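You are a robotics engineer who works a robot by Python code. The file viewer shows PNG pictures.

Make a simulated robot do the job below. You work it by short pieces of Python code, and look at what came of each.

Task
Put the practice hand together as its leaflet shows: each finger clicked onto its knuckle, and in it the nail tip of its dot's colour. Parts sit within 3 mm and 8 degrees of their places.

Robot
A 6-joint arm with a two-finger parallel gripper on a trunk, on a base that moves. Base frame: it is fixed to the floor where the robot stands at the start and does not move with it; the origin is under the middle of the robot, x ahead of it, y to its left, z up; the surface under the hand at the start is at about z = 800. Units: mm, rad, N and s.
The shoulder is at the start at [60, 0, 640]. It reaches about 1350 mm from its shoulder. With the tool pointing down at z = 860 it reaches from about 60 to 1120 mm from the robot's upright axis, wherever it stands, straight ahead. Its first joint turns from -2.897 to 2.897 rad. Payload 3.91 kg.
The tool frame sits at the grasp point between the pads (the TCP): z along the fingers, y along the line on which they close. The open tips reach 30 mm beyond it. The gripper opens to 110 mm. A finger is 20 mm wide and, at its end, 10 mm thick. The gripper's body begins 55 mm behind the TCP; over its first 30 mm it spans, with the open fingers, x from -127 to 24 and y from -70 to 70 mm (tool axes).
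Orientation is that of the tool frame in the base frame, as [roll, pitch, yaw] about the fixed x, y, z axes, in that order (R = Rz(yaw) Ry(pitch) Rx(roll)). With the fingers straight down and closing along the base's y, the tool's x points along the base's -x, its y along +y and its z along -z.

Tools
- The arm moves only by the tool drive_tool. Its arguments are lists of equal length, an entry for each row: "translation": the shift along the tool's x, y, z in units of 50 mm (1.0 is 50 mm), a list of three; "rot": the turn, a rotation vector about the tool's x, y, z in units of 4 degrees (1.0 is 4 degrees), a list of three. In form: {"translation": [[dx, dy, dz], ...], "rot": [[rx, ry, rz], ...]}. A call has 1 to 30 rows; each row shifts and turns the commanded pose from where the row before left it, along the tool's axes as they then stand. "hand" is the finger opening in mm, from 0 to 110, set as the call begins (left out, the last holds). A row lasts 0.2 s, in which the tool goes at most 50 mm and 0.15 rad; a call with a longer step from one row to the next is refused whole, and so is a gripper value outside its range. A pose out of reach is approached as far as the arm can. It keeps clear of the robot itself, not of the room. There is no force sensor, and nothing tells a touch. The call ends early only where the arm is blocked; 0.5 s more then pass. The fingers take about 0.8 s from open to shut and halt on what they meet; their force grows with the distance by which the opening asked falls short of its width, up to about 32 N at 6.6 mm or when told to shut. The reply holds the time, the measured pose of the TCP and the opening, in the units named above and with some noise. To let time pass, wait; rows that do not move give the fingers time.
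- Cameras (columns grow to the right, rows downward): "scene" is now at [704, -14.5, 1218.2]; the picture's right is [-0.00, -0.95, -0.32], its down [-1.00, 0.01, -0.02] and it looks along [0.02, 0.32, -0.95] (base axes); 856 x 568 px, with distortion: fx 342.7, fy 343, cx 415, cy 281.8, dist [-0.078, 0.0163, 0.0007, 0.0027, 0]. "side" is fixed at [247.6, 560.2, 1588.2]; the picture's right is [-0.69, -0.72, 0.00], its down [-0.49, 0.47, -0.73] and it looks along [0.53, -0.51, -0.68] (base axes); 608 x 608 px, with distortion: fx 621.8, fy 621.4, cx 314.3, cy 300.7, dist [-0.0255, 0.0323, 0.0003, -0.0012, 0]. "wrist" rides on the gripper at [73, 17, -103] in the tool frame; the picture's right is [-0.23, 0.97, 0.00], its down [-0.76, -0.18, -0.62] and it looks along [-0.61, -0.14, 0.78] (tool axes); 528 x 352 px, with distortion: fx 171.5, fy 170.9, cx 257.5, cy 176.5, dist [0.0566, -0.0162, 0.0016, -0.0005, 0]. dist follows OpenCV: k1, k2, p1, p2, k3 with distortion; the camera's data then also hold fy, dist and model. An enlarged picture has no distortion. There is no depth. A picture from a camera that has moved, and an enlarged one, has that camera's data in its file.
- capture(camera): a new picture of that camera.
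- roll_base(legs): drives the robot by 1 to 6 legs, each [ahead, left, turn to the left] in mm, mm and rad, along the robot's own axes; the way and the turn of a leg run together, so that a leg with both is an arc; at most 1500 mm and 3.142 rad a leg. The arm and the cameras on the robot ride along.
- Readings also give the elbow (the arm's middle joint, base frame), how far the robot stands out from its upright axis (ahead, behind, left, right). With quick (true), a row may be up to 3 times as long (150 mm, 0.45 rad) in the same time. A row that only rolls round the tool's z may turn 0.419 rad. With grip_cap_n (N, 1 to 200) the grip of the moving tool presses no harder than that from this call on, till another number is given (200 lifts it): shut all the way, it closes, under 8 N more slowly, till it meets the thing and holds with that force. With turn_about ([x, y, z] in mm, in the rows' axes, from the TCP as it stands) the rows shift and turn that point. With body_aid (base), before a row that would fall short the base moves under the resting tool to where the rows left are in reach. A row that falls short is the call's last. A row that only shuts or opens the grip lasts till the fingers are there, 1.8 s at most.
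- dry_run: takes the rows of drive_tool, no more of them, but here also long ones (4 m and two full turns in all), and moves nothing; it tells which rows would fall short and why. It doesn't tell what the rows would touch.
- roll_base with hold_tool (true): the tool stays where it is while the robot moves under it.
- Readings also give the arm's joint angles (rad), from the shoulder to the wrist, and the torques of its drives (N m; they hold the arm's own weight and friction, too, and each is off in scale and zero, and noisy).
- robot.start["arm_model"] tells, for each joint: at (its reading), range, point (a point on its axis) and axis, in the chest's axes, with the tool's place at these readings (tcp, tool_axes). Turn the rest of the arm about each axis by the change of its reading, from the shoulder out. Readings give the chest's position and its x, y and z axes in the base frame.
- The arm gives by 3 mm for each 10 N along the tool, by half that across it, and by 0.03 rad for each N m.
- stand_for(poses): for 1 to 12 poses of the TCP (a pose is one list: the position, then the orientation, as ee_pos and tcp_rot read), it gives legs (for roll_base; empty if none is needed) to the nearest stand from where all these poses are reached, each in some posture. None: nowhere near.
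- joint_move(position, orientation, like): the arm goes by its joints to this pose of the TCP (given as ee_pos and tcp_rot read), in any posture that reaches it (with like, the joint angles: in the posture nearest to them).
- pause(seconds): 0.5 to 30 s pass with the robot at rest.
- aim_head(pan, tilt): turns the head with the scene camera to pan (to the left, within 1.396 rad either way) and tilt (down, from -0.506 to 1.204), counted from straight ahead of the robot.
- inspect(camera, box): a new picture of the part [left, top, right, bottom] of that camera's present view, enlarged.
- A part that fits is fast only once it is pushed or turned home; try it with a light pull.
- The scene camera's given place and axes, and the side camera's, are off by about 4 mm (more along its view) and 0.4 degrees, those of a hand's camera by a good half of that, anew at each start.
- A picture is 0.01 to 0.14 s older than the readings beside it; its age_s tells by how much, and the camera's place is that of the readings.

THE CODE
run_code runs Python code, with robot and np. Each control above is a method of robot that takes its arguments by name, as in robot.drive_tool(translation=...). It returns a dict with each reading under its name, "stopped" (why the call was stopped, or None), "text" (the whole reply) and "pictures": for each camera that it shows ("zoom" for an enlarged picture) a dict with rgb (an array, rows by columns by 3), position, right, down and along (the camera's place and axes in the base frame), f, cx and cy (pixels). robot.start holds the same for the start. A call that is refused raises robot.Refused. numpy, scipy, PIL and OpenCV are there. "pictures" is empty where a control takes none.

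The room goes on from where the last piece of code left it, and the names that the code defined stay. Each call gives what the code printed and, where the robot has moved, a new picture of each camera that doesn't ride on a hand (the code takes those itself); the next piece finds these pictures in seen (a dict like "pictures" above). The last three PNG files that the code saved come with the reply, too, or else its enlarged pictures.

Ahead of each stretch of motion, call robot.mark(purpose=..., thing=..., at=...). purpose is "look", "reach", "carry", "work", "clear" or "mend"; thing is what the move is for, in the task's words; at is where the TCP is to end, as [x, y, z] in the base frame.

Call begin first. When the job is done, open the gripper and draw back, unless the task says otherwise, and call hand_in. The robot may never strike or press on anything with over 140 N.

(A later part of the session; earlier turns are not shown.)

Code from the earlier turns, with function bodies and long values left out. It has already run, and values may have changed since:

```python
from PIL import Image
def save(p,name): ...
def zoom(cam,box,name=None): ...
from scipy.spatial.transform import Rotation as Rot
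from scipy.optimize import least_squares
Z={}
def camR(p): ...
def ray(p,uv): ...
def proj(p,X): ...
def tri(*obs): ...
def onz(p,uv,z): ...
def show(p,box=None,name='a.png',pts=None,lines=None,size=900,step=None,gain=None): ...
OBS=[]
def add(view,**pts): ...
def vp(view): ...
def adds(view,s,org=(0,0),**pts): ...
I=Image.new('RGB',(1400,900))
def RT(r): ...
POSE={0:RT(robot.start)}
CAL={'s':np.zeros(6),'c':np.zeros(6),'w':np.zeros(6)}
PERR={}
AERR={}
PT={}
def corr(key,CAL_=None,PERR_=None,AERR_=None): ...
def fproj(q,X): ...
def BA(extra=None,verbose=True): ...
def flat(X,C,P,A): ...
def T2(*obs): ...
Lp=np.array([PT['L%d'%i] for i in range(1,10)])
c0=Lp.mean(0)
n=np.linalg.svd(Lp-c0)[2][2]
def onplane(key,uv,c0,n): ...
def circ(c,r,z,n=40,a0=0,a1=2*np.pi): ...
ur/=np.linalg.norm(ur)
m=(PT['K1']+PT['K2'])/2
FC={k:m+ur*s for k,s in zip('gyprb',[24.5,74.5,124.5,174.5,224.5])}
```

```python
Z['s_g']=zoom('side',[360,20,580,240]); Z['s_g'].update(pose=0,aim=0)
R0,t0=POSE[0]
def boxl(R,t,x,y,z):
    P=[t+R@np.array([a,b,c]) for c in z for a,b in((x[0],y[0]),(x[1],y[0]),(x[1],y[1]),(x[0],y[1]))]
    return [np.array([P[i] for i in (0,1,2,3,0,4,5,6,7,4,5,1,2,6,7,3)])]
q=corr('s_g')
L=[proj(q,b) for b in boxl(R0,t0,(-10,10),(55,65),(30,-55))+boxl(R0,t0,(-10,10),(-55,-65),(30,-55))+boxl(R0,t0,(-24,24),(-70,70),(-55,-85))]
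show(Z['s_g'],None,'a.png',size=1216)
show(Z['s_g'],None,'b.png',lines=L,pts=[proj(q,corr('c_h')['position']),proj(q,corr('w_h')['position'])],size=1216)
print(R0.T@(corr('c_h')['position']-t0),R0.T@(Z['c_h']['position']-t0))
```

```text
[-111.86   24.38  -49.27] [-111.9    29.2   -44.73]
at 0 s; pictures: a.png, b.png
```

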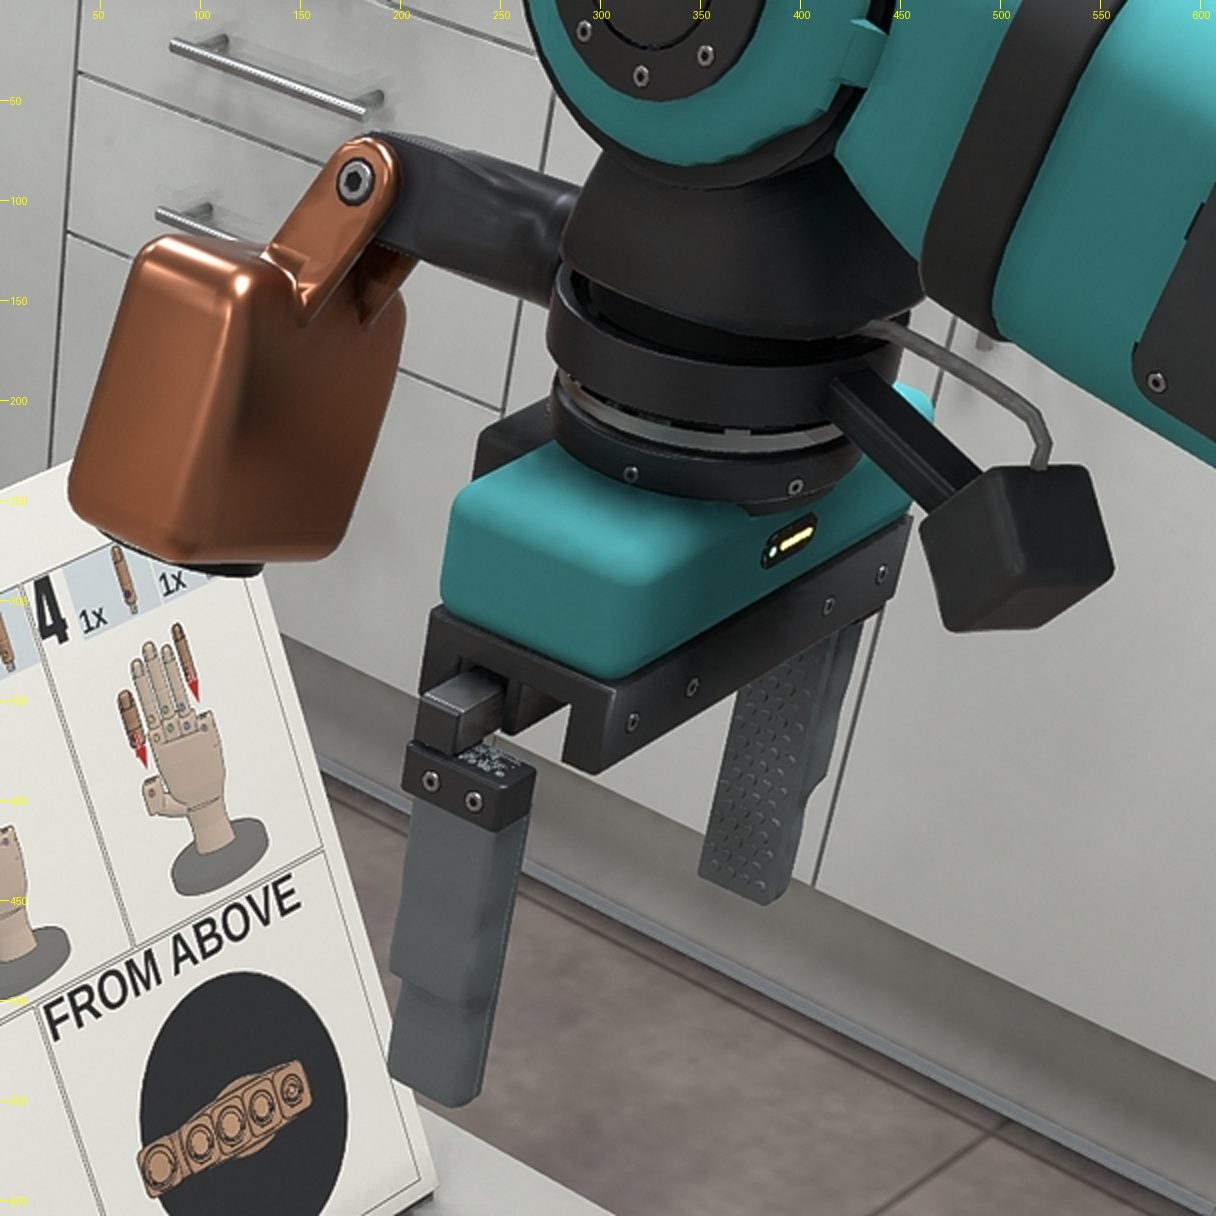

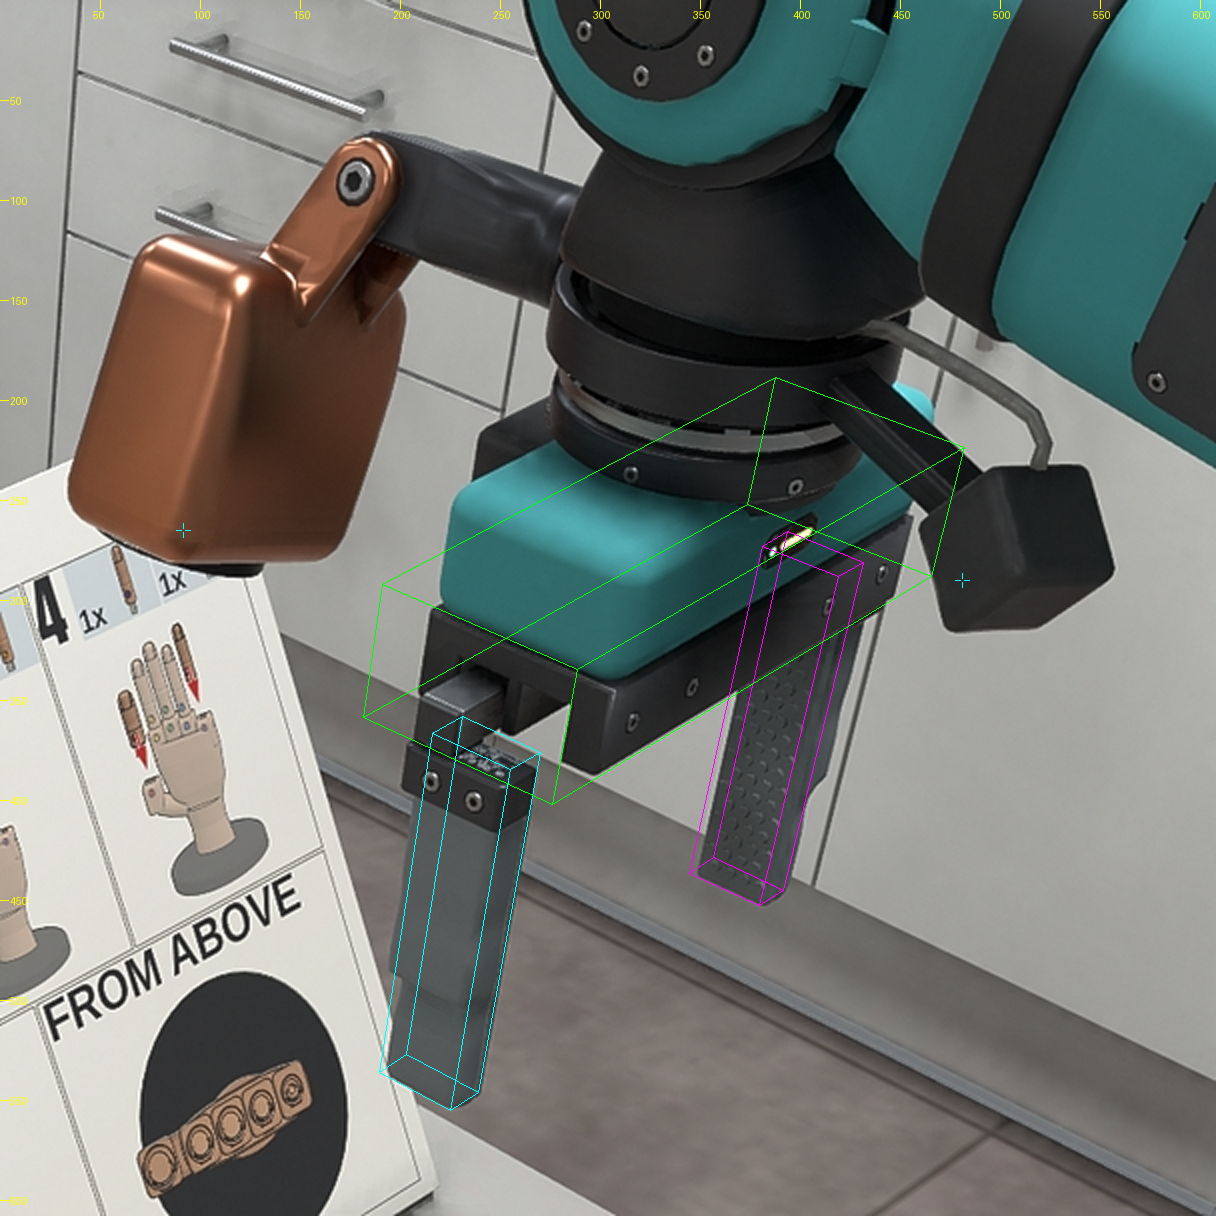

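```python
robot.mark(purpose='look',thing='the fingers and their knuckles',at=[592,-44,1174])
r=robot.aim_head(pan=0.33,tilt=0.45)
print(r['text'])
p=r['pictures']['scene'] if 'scene' in r['pictures'] else robot.capture(camera='scene')['pictures']['scene']
R,t=RT(r); print(R.T@(p['position']-t), (camR(p)@R).round(3))
```

```text
time: 1.3
ee_pos: [592.3, -44.1, 1173.4]
tcp_rot: [-3.141, -0.001, -3.14]
width: 109.9
joint angles: [0.082, -0.075, 0.0, 1.461, 0.0, 1.756, -0.082]
joint torques: [-0.06, -19.43, 1.25, -20.5, 0.1, -0.25, 0.61]
elbow: [61.2, -0.4, 1236.6]
robot x, y, heading: [1.2, 2.2, 0.002]
stands out: [705.0, 305.0, 305.0, 305.0]
chest position: [61.6, -1.1, 639.4]
chest axes: [[1.0, 0.0, -0.0026], [0.0, 1.0, 0.0001], [0.0026, -0.0001, 1.0]]
head pan, tilt: [0.33, 0.45]
[-67.91  30.07 -42.49] [[ 0.   -0.95  0.33]
 [ 0.9  -0.14 -0.41]
 [ 0.43  0.29  0.85]]
at 1 s; pictures: scene, side
```

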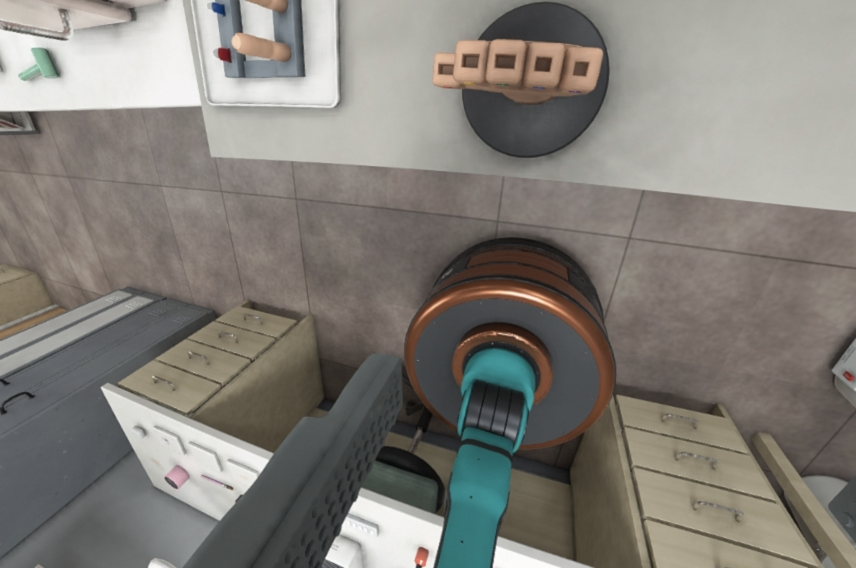

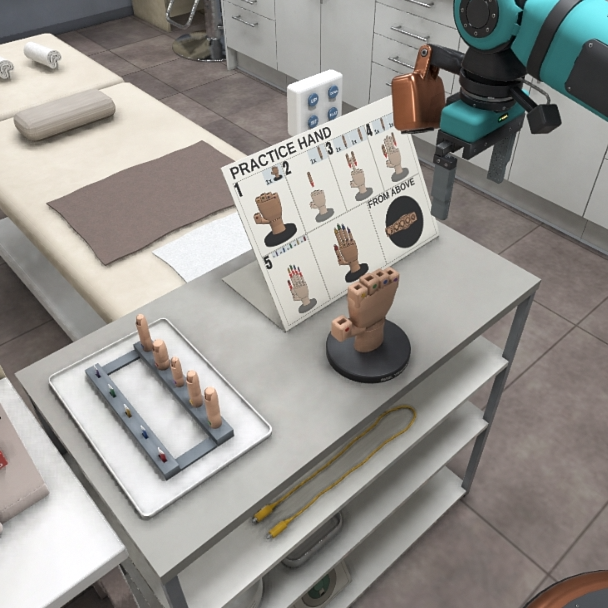

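```python
CUR={'pose':0,'aim':1}
def Zm(key,box):
    cam={'s':'side','c':'scene','w':'wrist'}[key[0]]
    if box is None: p=dict(robot.capture(camera=cam)['pictures'][cam])
    else: p=dict(zoom(cam,[int(round(b)) for b in box]))
    p.update(CUR); Z[key]=p; return p
for i in range(3):
    rr=robot.capture(camera='wrist'); w=rr['pictures']['wrist']; print(w['position'],w['right']*100,w['age_s'],[k for k in rr])
print(rr['text'])
Zm('c_h1',[425,20,610,110]); Zm('c_r1',[195,0,337,95]); Zm('s_l4',[355,100,425,170])
show(Z['c_h1'],None,'a.png',size=1712); show(Z['c_r1'],None,'b.png',size=1284); show(Z['s_l4'],None,'c.png',size=608)
```

```text
[ 519.8  -26.4 1277.3] [22.99 97.32  0.02] 0.044 ['stopped', 'text', 'taken', 'pictures']
[ 519.8  -26.4 1277.3] [22.99 97.32  0.02] 0.044 ['stopped', 'text', 'taken', 'pictures']
[ 519.8  -26.4 1277.3] [22.99 97.32  0.02] 0.044 ['stopped', 'text', 'taken', 'pictures']
taken
at 1 s; pictures: a.png, b.png, c.png
```

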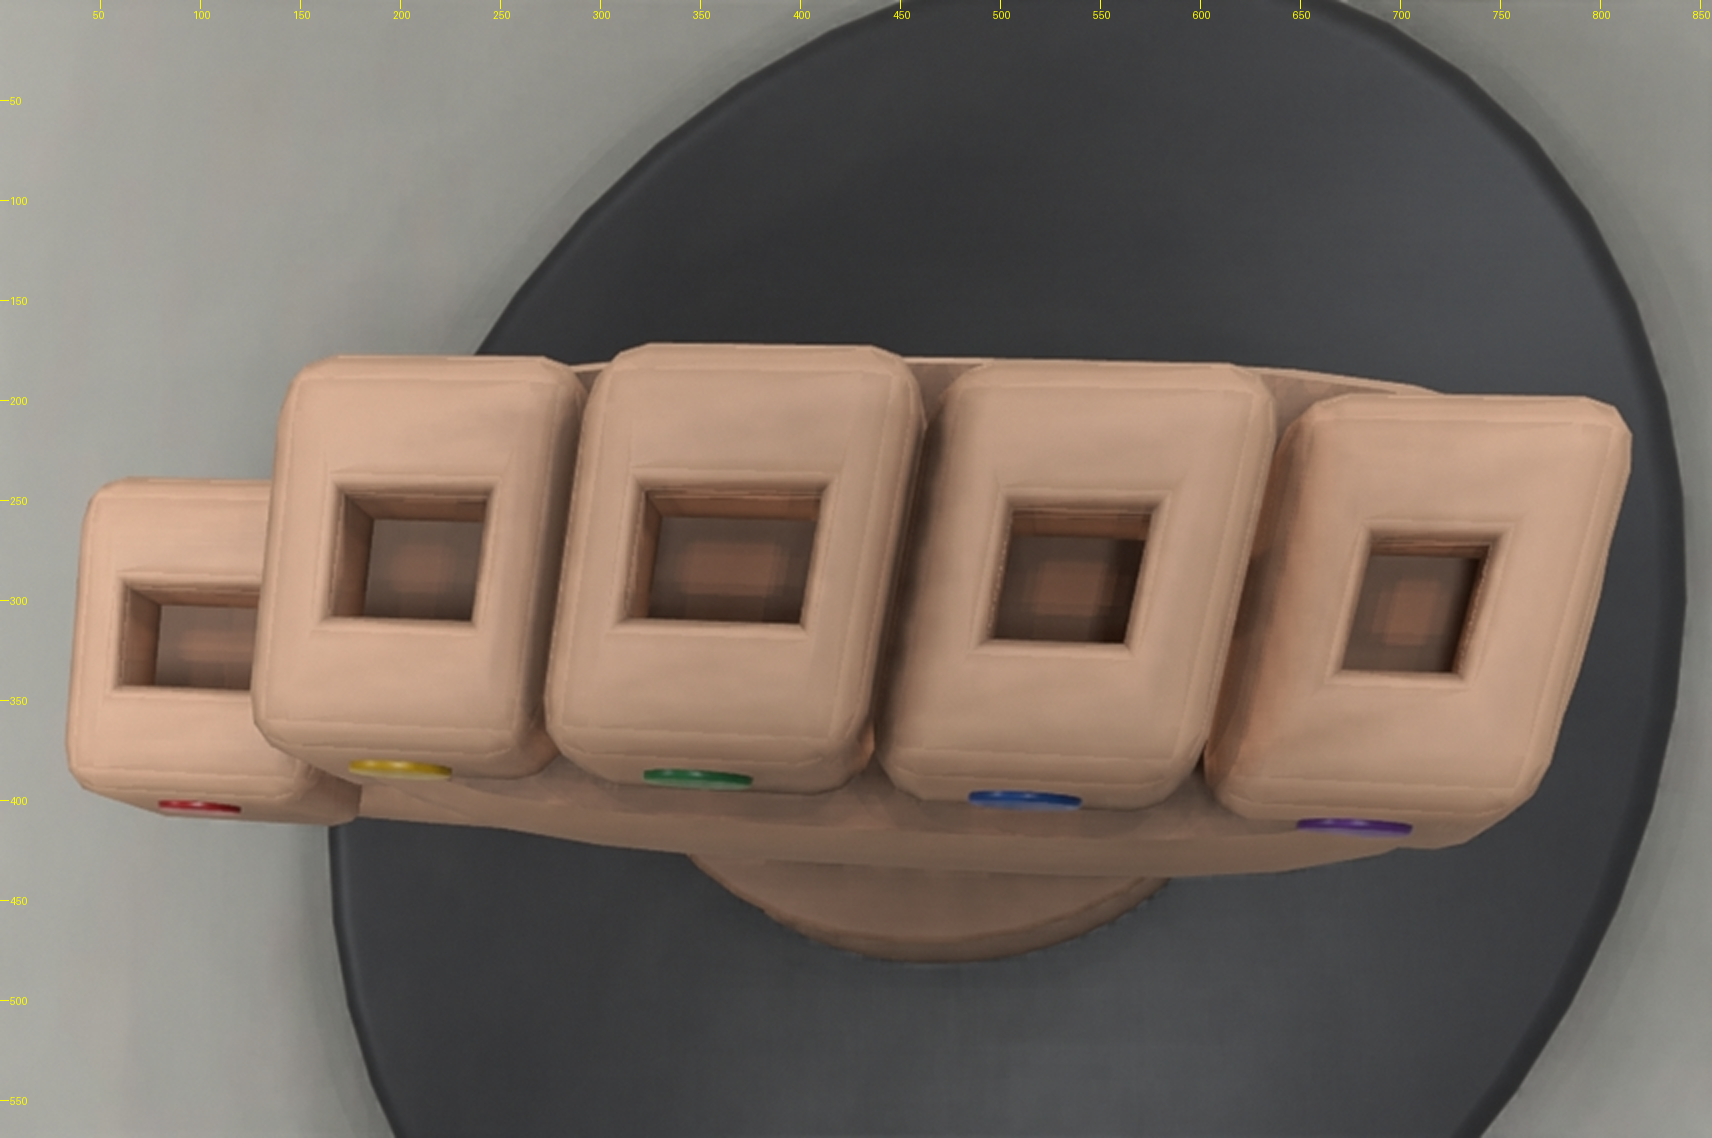

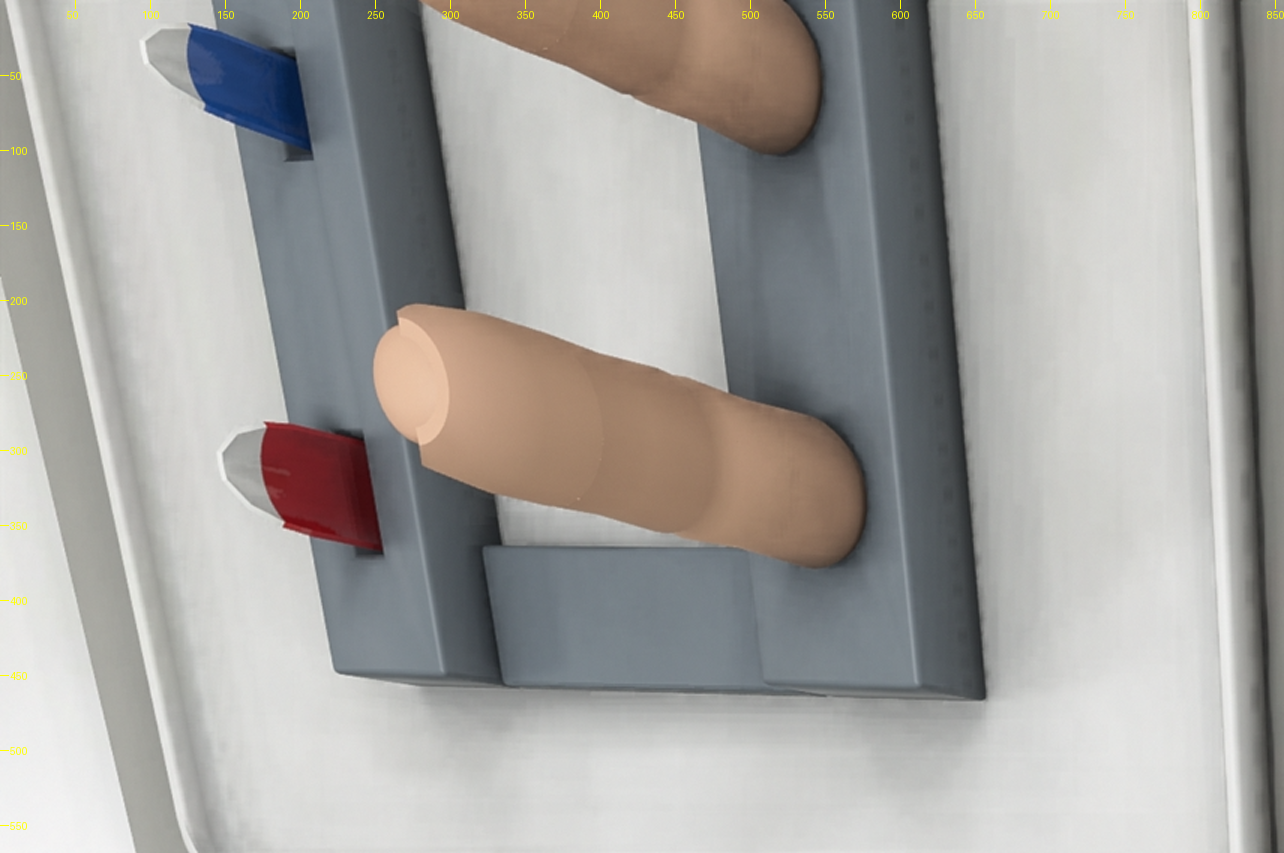

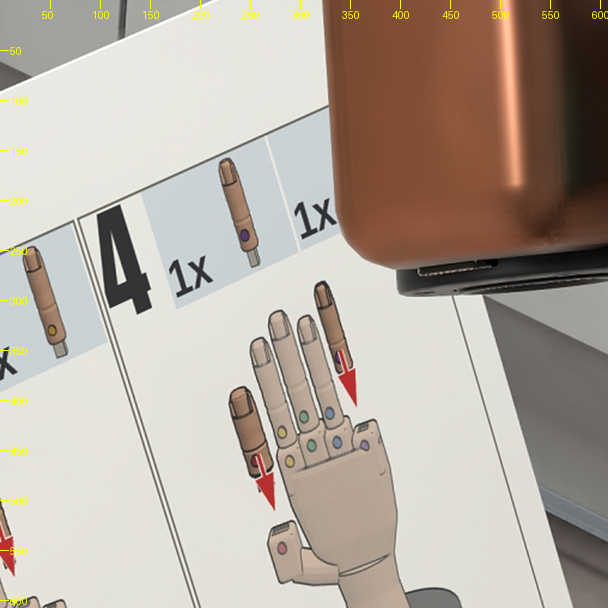

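```python
POSE[1]=RT(r)
for k in('c_h1','c_r1'): Z[k]['pose']=1
adds('c_h1',2,Y1=(335,484),Y2=(496,485),Y3=(474,626),Y4=(324,620),G1=(640,481),G2=(832,483),G3=(804,628),G4=(615,622),B1=(1007,497),B2=(1162,499),B3=(1129,649),B4=(980,645),P1=(1368,533),P2=(1503,534),P3=(1462,680),P4=(1334,676),R1=(120,578),R4=(114,688))
adds('c_r1',1.5,K1=(917,685),K1b=(986,698),K2=(764,682),K3=(443,674),K4=(334,670))
BA(flat)
def Rdown(yaw_deg,tilt_deg=0.):
    # tool pointing down, tool y at (90+yaw) deg; tilt>0 leans the body toward the head's side (tool -x)
    B=np.array([[-1,0,0],[0,1,0],[0,0,-1.]])
    return Rot.from_euler('z',yaw_deg,degrees=True).as_matrix()@B@Rot.from_euler('y',tilt_deg,degrees=True).as_matrix()
CMD=[Rdown(0.05),np.array([592.2,-44.0,1173.5])]
CMD[0]=(Rot.from_matrix([POSE[0][0],POSE[1][0]]).mean()).as_matrix()
LOG=[]
def rows_for(poses):
    R,t=CMD; T=[];Q=[]
    for Rn,tn in poses:
        T.append((R.T@(tn-t)/50).tolist()); Q.append((Rot.from_matrix(R.T@Rn).as_rotvec()/np.radians(4)).tolist()); R,t=Rn,tn
    return T,Q
def drive(poses,**kw):
    global last
    T,Q=rows_for(poses)
    last=robot.drive_tool(translation=T,rot=Q,**kw)
    CMD[0],CMD[1]=poses[-1][0].copy(),np.array(poses[-1][1],float)
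    CUR['pose']=max(POSE)+1; POSE[CUR['pose']]=RT(last)
    R,t=RT(last); LOG.append((CUR['pose'],CMD[0].copy(),CMD[1].copy(),last))
    print('pose',CUR['pose'],'t',last['time'],'stopped',last['stopped'],'pos',t,'meas-cmd',t-CMD[1],'rot err deg',np.degrees(Rot.from_matrix(R@CMD[0].T).as_rotvec()),'w',last['width'],'tq',last['joint torques'])
    return last
def path(pts,Rend=None,vmax=40.,rspan=(0,1),n=None,Rstart=None):
    # smooth Bezier from the commanded pose through control points pts, eased in and out
    from math import comb
    R0_=CMD[0] if Rstart is None else Rstart
    P=np.array([CMD[1]]+[np.array(q,float) for q in pts]); k=len(P)-1
    u=np.linspace(0,1,600); C=sum(comb(k,i)*(u**i*(1-u)**(k-i))[:,None]*P[i] for i in range(k+1))
    s=np.r_[0,np.cumsum(np.linalg.norm(np.diff(C,axis=0),axis=1))]; Ltot=s[-1]
    Rend=R0_ if Rend is None else Rend; w=Rot.from_matrix(R0_.T@Rend).as_rotvec()
    def gen(n):
        out=[]
        for i in range(1,n+1):
            x=i/n; e=0.6*(0.5-0.5*np.cos(np.pi*x))+0.4*x
            tt=np.array([np.interp(e*Ltot,s,C[:,j]) for j in range(3)]) if Ltot>1e-6 else P[-1]
            g=np.clip((e-rspan[0])/(rspan[1]-rspan[0]),0,1)
            out.append((R0_@Rot.from_rotvec(w*g).as_matrix(),tt))
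        return out
    if n: return gen(n)
    for n in range(1,31):
        o=gen(n); T,Q=rows_for(o)
        if np.linalg.norm(T,axis=1).max()*50<=vmax and np.linalg.norm(Q,axis=1).max()*np.radians(4)<=0.14: return o
    raise Exception('too long')
def hold(n=1): return [(CMD[0],CMD[1])]*n
RACKYAW=-3.27
tgt=np.array([742.4,283.4,948.])
ps=path([[742.4,283.4,1060],tgt],Rdown(RACKYAW),vmax=45)
T,Q=rows_for(ps); print(len(ps), robot.dry_run(translation=T,rot=Q)['text'])
robot.mark(purpose='reach',thing='middle finger (green dot)',at=[742,283,895])
drive(ps,hand=45)
```

```text
c_1 rms 0.39 []
c_2 rms 0.81 []
c_h rms 1.47 [('B3', [-2.3, -0.6]), ('P1', [2.6, 1.1]), ('P4', [2.7, -0.3])]
c_h1 rms 0.98 []
c_l rms 0.20 []
c_l2 rms 0.20 []
c_r1 rms 0.39 []
s_f2 rms 0.36 []
s_h rms 0.88 []
s_l rms 0.23 []
s_l2 rms 0.37 []
s_n2 rms 0.72 []
s_r rms 0.52 []
s_t rms 0.24 []
w_h rms 0.48 []
w_r2 rms 0.64 []
s [-0.86  0.09 -1.85] [ 0.31 -0.09  0.24]
c [ 3.17 -2.19 -7.83] [-0.16  0.01 -0.14]
w [ 0.46  1.71 -1.15] [ 0.14 -0.03  0.08]
pose 0 [-0.09 -0.12  0.1 ] [ 0.01 -0.01 -0.  ]
pose 1 [ 0.09  0.11 -0.11] [-0.01 -0.    0.01]
aim 0 [ 0.01  0.03 -0.02]
aim 1 [-0.03 -0.03  0.  ]
14 every row is in reach
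pose 2 t 5.4 stopped None pos [743.7 283.7 949.9] meas-cmd [1.3 0.3 1.9] rot err deg [-0.31  0.13  0.03] w 45.4 tq [0.47, -38.19, 0.55, -20.74, -0.03, -0.19, 0.53]
at 5 s; pictures: scene, side
```

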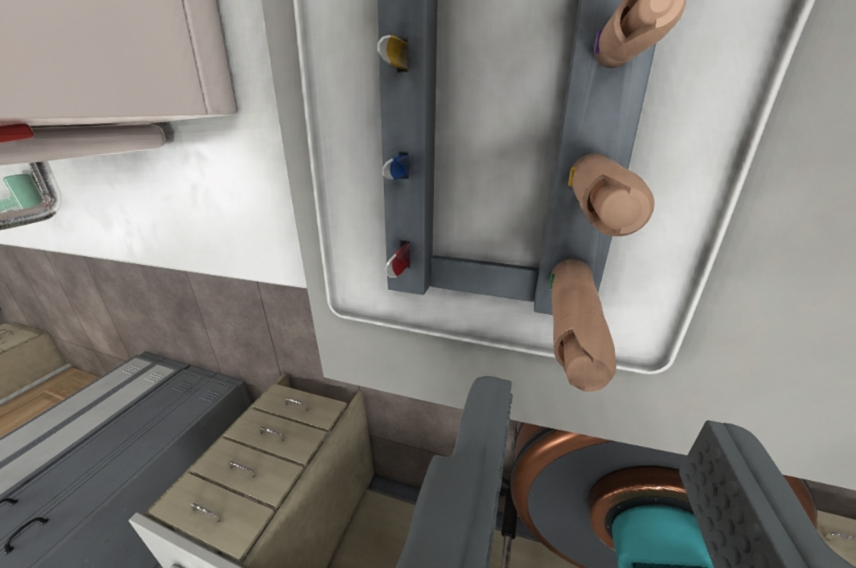

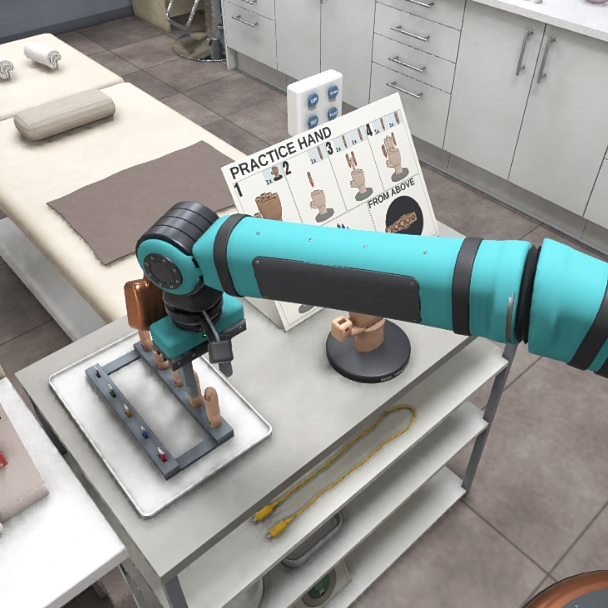

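```python
def ZP(key,X,half=None):
    # zoom (6x unless half is given) around base point X
    cam={'s':'side','c':'scene','w':'wrist'}[key[0]]
    full=key[0]+'_F%d'%CUR['pose']
    if full not in Z: Zm(full,None)
    u,v=proj(corr(full),X); H,W=Z[full]['rgb'].shape[:2]
    hw=W/12 if half is None else half; hh=hw*H/W
    u=np.clip(u,hw,W-hw); v=np.clip(v,hh,H-hh)
    return Zm(key,[u-hw,v-hh,u+hw,v+hh])
Zm('c_2a',[365,220,507,315]); Zm('c_2b',[510,255,690,400]); Zm('w_F2',None)
show(Z['c_2a'],None,'a.png',size=1284,pts=proj(corr('c_2a'),[PT[k] for k in('K3','K4')]))
show(Z['c_2b'],None,'b.png',size=1284,pts=proj(corr('c_2b'),[PT[k] for k in('K1','K2')]+[[742.5,283.3,898]]))
show(Z['w_F2'],None,'c.png',size=1056)
R,t=POSE[2]; print(R.T@(Z['c_2a']['position']-t), R.T@(Z['w_F2']['position']-t)); print(last['text'])
```

```text
[-66.61  29.99 -41.5 ] [  74.82   15.23 -103.14]
time: 5.4
ee_pos: [743.7, 283.7, 949.9]
tcp_rot: [-3.136, -0.002, 3.085]
width: 45.4
joint angles: [-0.396, 0.244, 0.0, 1.496, -0.003, 1.403, 0.454]
joint torques: [0.47, -38.19, 0.55, -20.74, -0.03, -0.19, 0.53]
elbow: [234.4, 71.6, 1205.6]
joints allow a turn about the tool's z of: [2.443, -3.316]
robot x, y, heading: [1.2, 2.2, 0.002]
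stands out: [857.0, 305.0, 344.0, 305.0]
chest position: [62.0, 0.9, 639.7]
chest axes: [[1.0, 0.0, -0.0039], [0.0, 1.0, -0.0012], [0.0039, 0.0012, 1.0]]
head pan, tilt: [0.33, 0.45]
at 5 s; pictures: a.png, b.png, c.png
```

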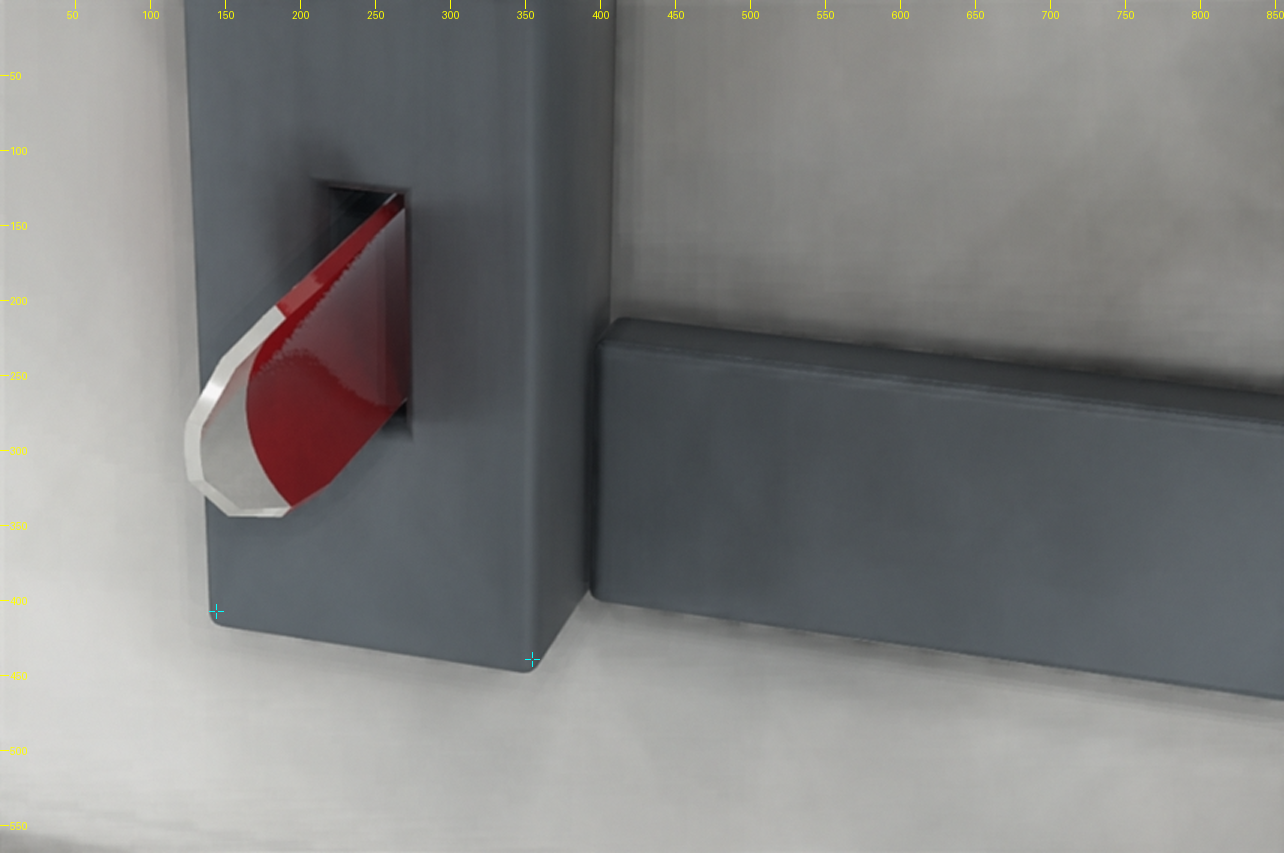

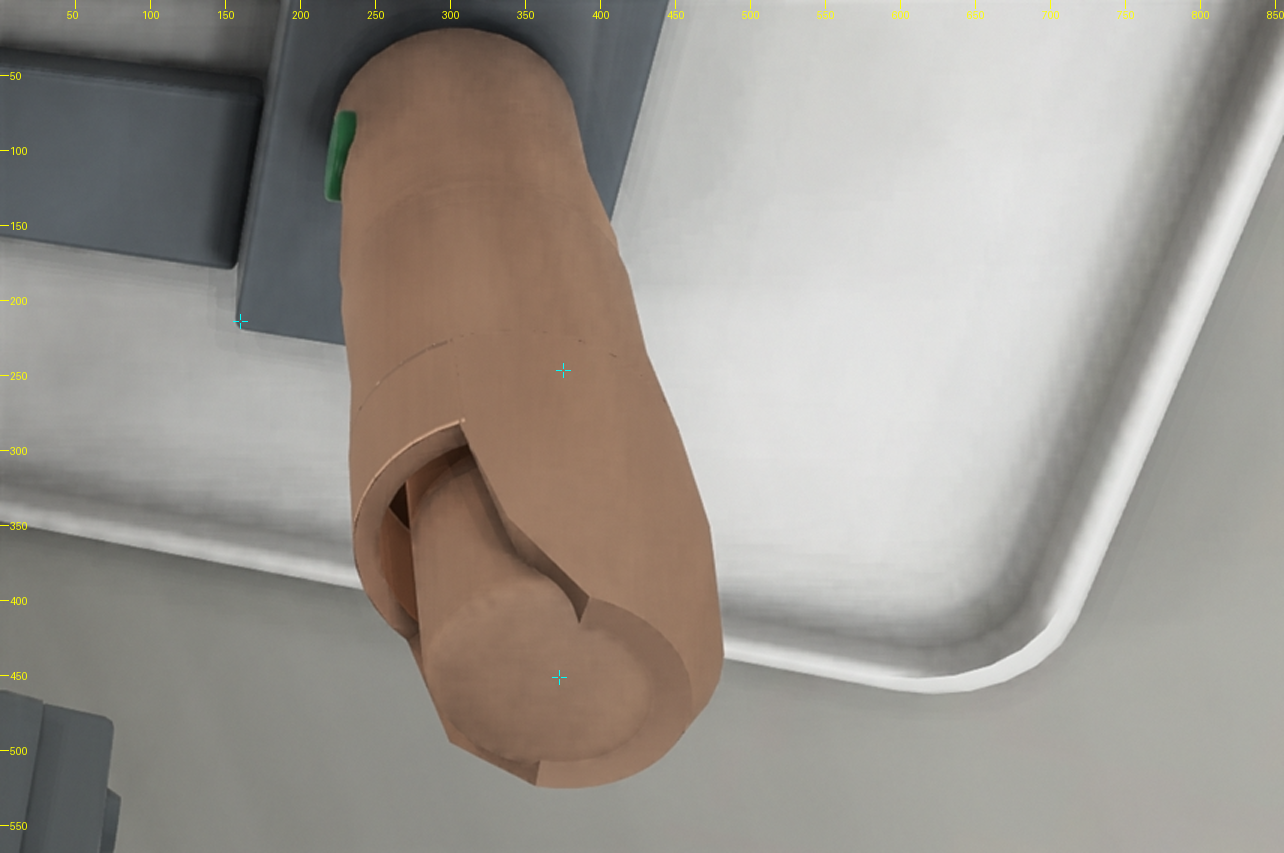

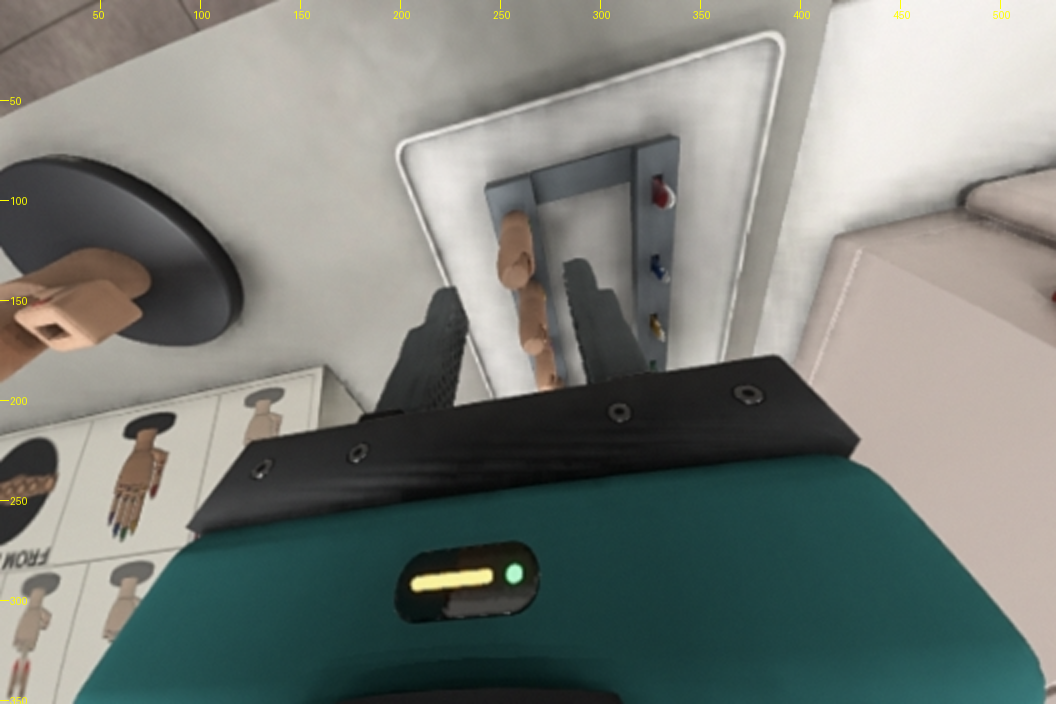

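```python
np.set_printoptions(precision=3)
for k,i in (('c_h1',1),('c_2a',2),('w_h',0),('w_F2',2)):
    R,t=POSE[i]; print(k,R.T@(Z[k]['position']-t),np.degrees(Rot.from_matrix(R.T@camR(Z[k]).T).as_rotvec()))
print('w1',POSE[1][0].T@(w['position']-POSE[1][1]),np.degrees(Rot.from_matrix(POSE[1][0].T@camR(w).T).as_rotvec()))
for a,b in ((Z['c_h1'],w),(Z['c_2a'],Z['w_F2'])):
    print('rel',camR(b)@(a['position']-b['position']),np.degrees(Rot.from_matrix(camR(b)@camR(a).T).as_rotvec()))
Zm('w_2a',[232,60,350,150]); show(Z['w_2a'],None,'a.png',size=1056,pts=proj(corr('w_2a'),[PT[k] for k in('K1','K2','K3','K4')]+[[742.5,283.3,898]]))
Zm('s_2a',[165,340,245,420]); 
q=corr('s_2a'); R,t=POSE[2]
L=[proj(q,b) for b in boxl(R,t,(-10,10),(22.7,32.7),(30,-55))+boxl(R,t,(-10,10),(-22.7,-32.7),(30,-55))]
show(Z['s_2a'],None,'b.png',lines=L,size=1216)
```

```text
c_h1 [-67.906  30.067 -42.486] [-35.001   5.467 -91.62 ]
c_2a [-66.615  29.989 -41.502] [-34.967   5.468 -91.701]
w_h [  72.676   17.654 -103.638] [-27.41  -34.568  99.008]
w_F2 [  74.82    15.228 -103.137] [-27.341 -34.497  98.909]
w1 [  72.576   17.754 -103.838] [-27.36  -34.526  99.017]
rel [ 44.422  66.524 131.346] [ 29.66  -91.323 139.167]
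rel [ 46.812  66.756 131.806] [ 29.703 -91.251 139.236]
at 5 s; pictures: a.png, b.png
```

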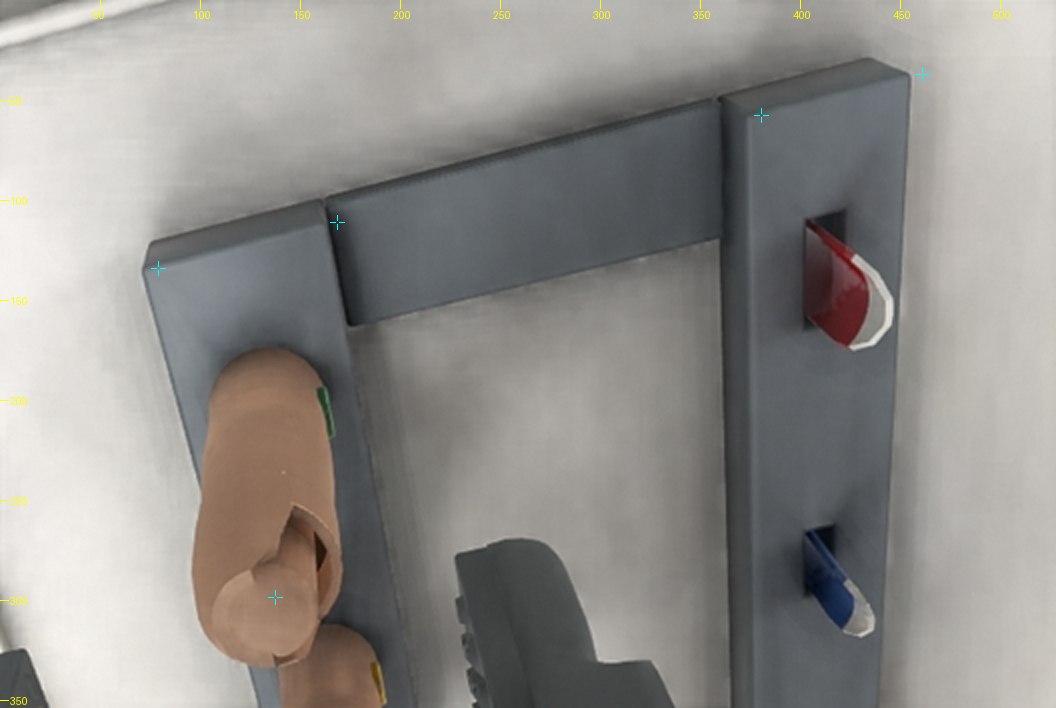

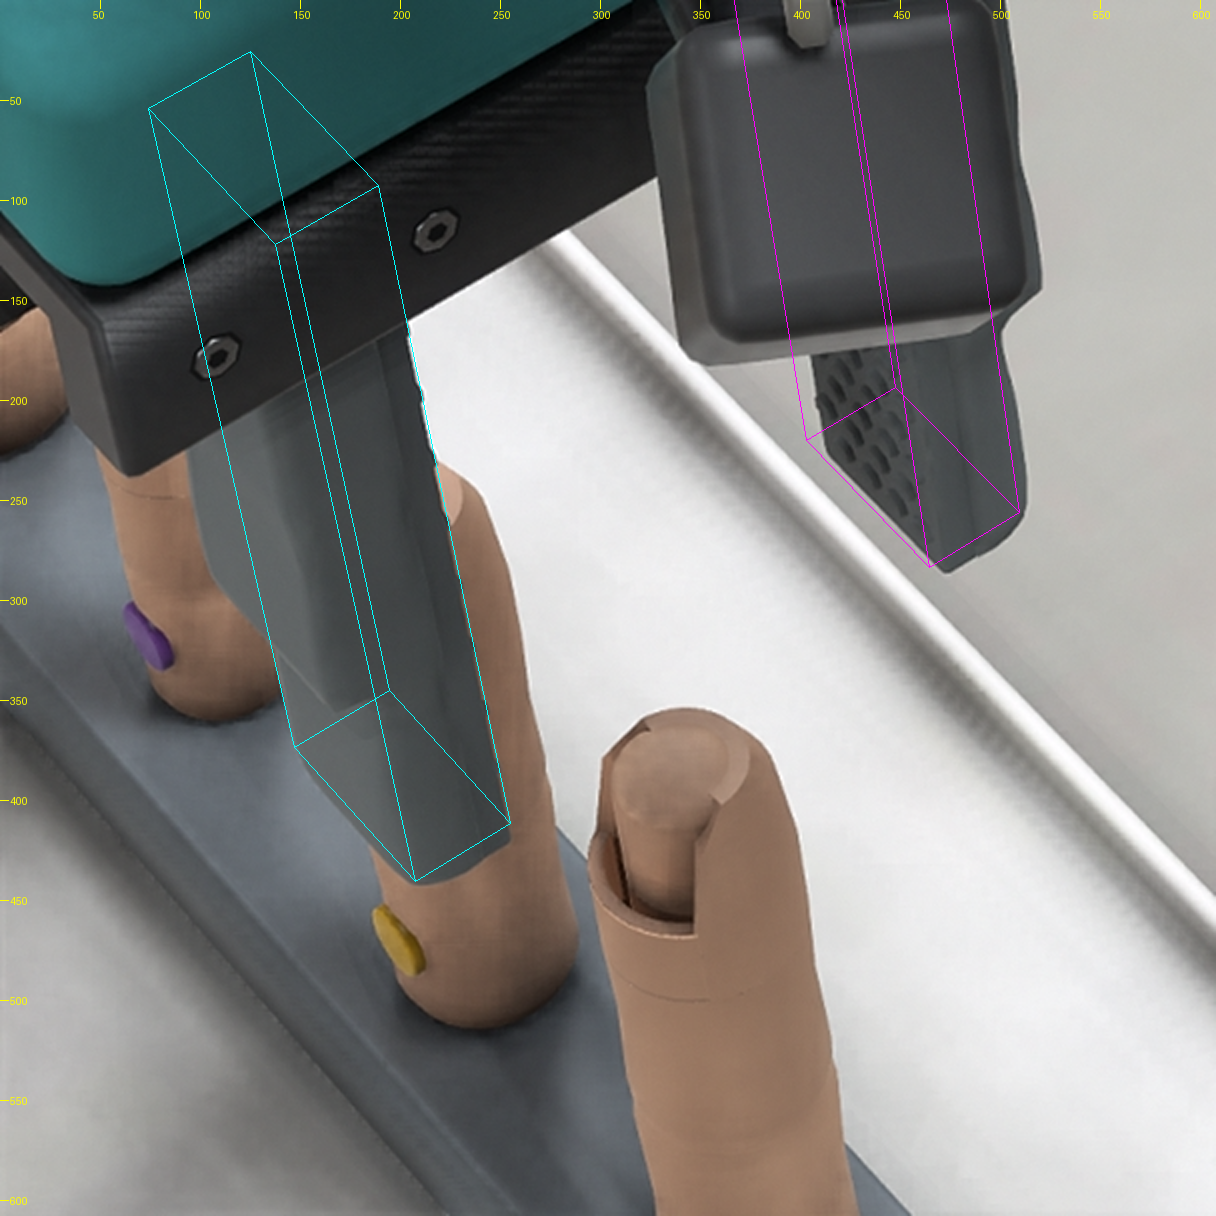

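```python
Zm('c_2L',[420,360,562,455]); Zm('c_2R',[660,405,802,500]); Zm('w_2g',[205,115,311,185])
show(Z['c_2L'],None,'a.png',size=1284,gain=1);show(Z['c_2R'],None,'b.png',size=1284,gain=1);show(Z['w_2g'],None,'c.png',size=1584,gain=1)
```

```text
at 5 s; pictures: a.png, b.png, c.png
```

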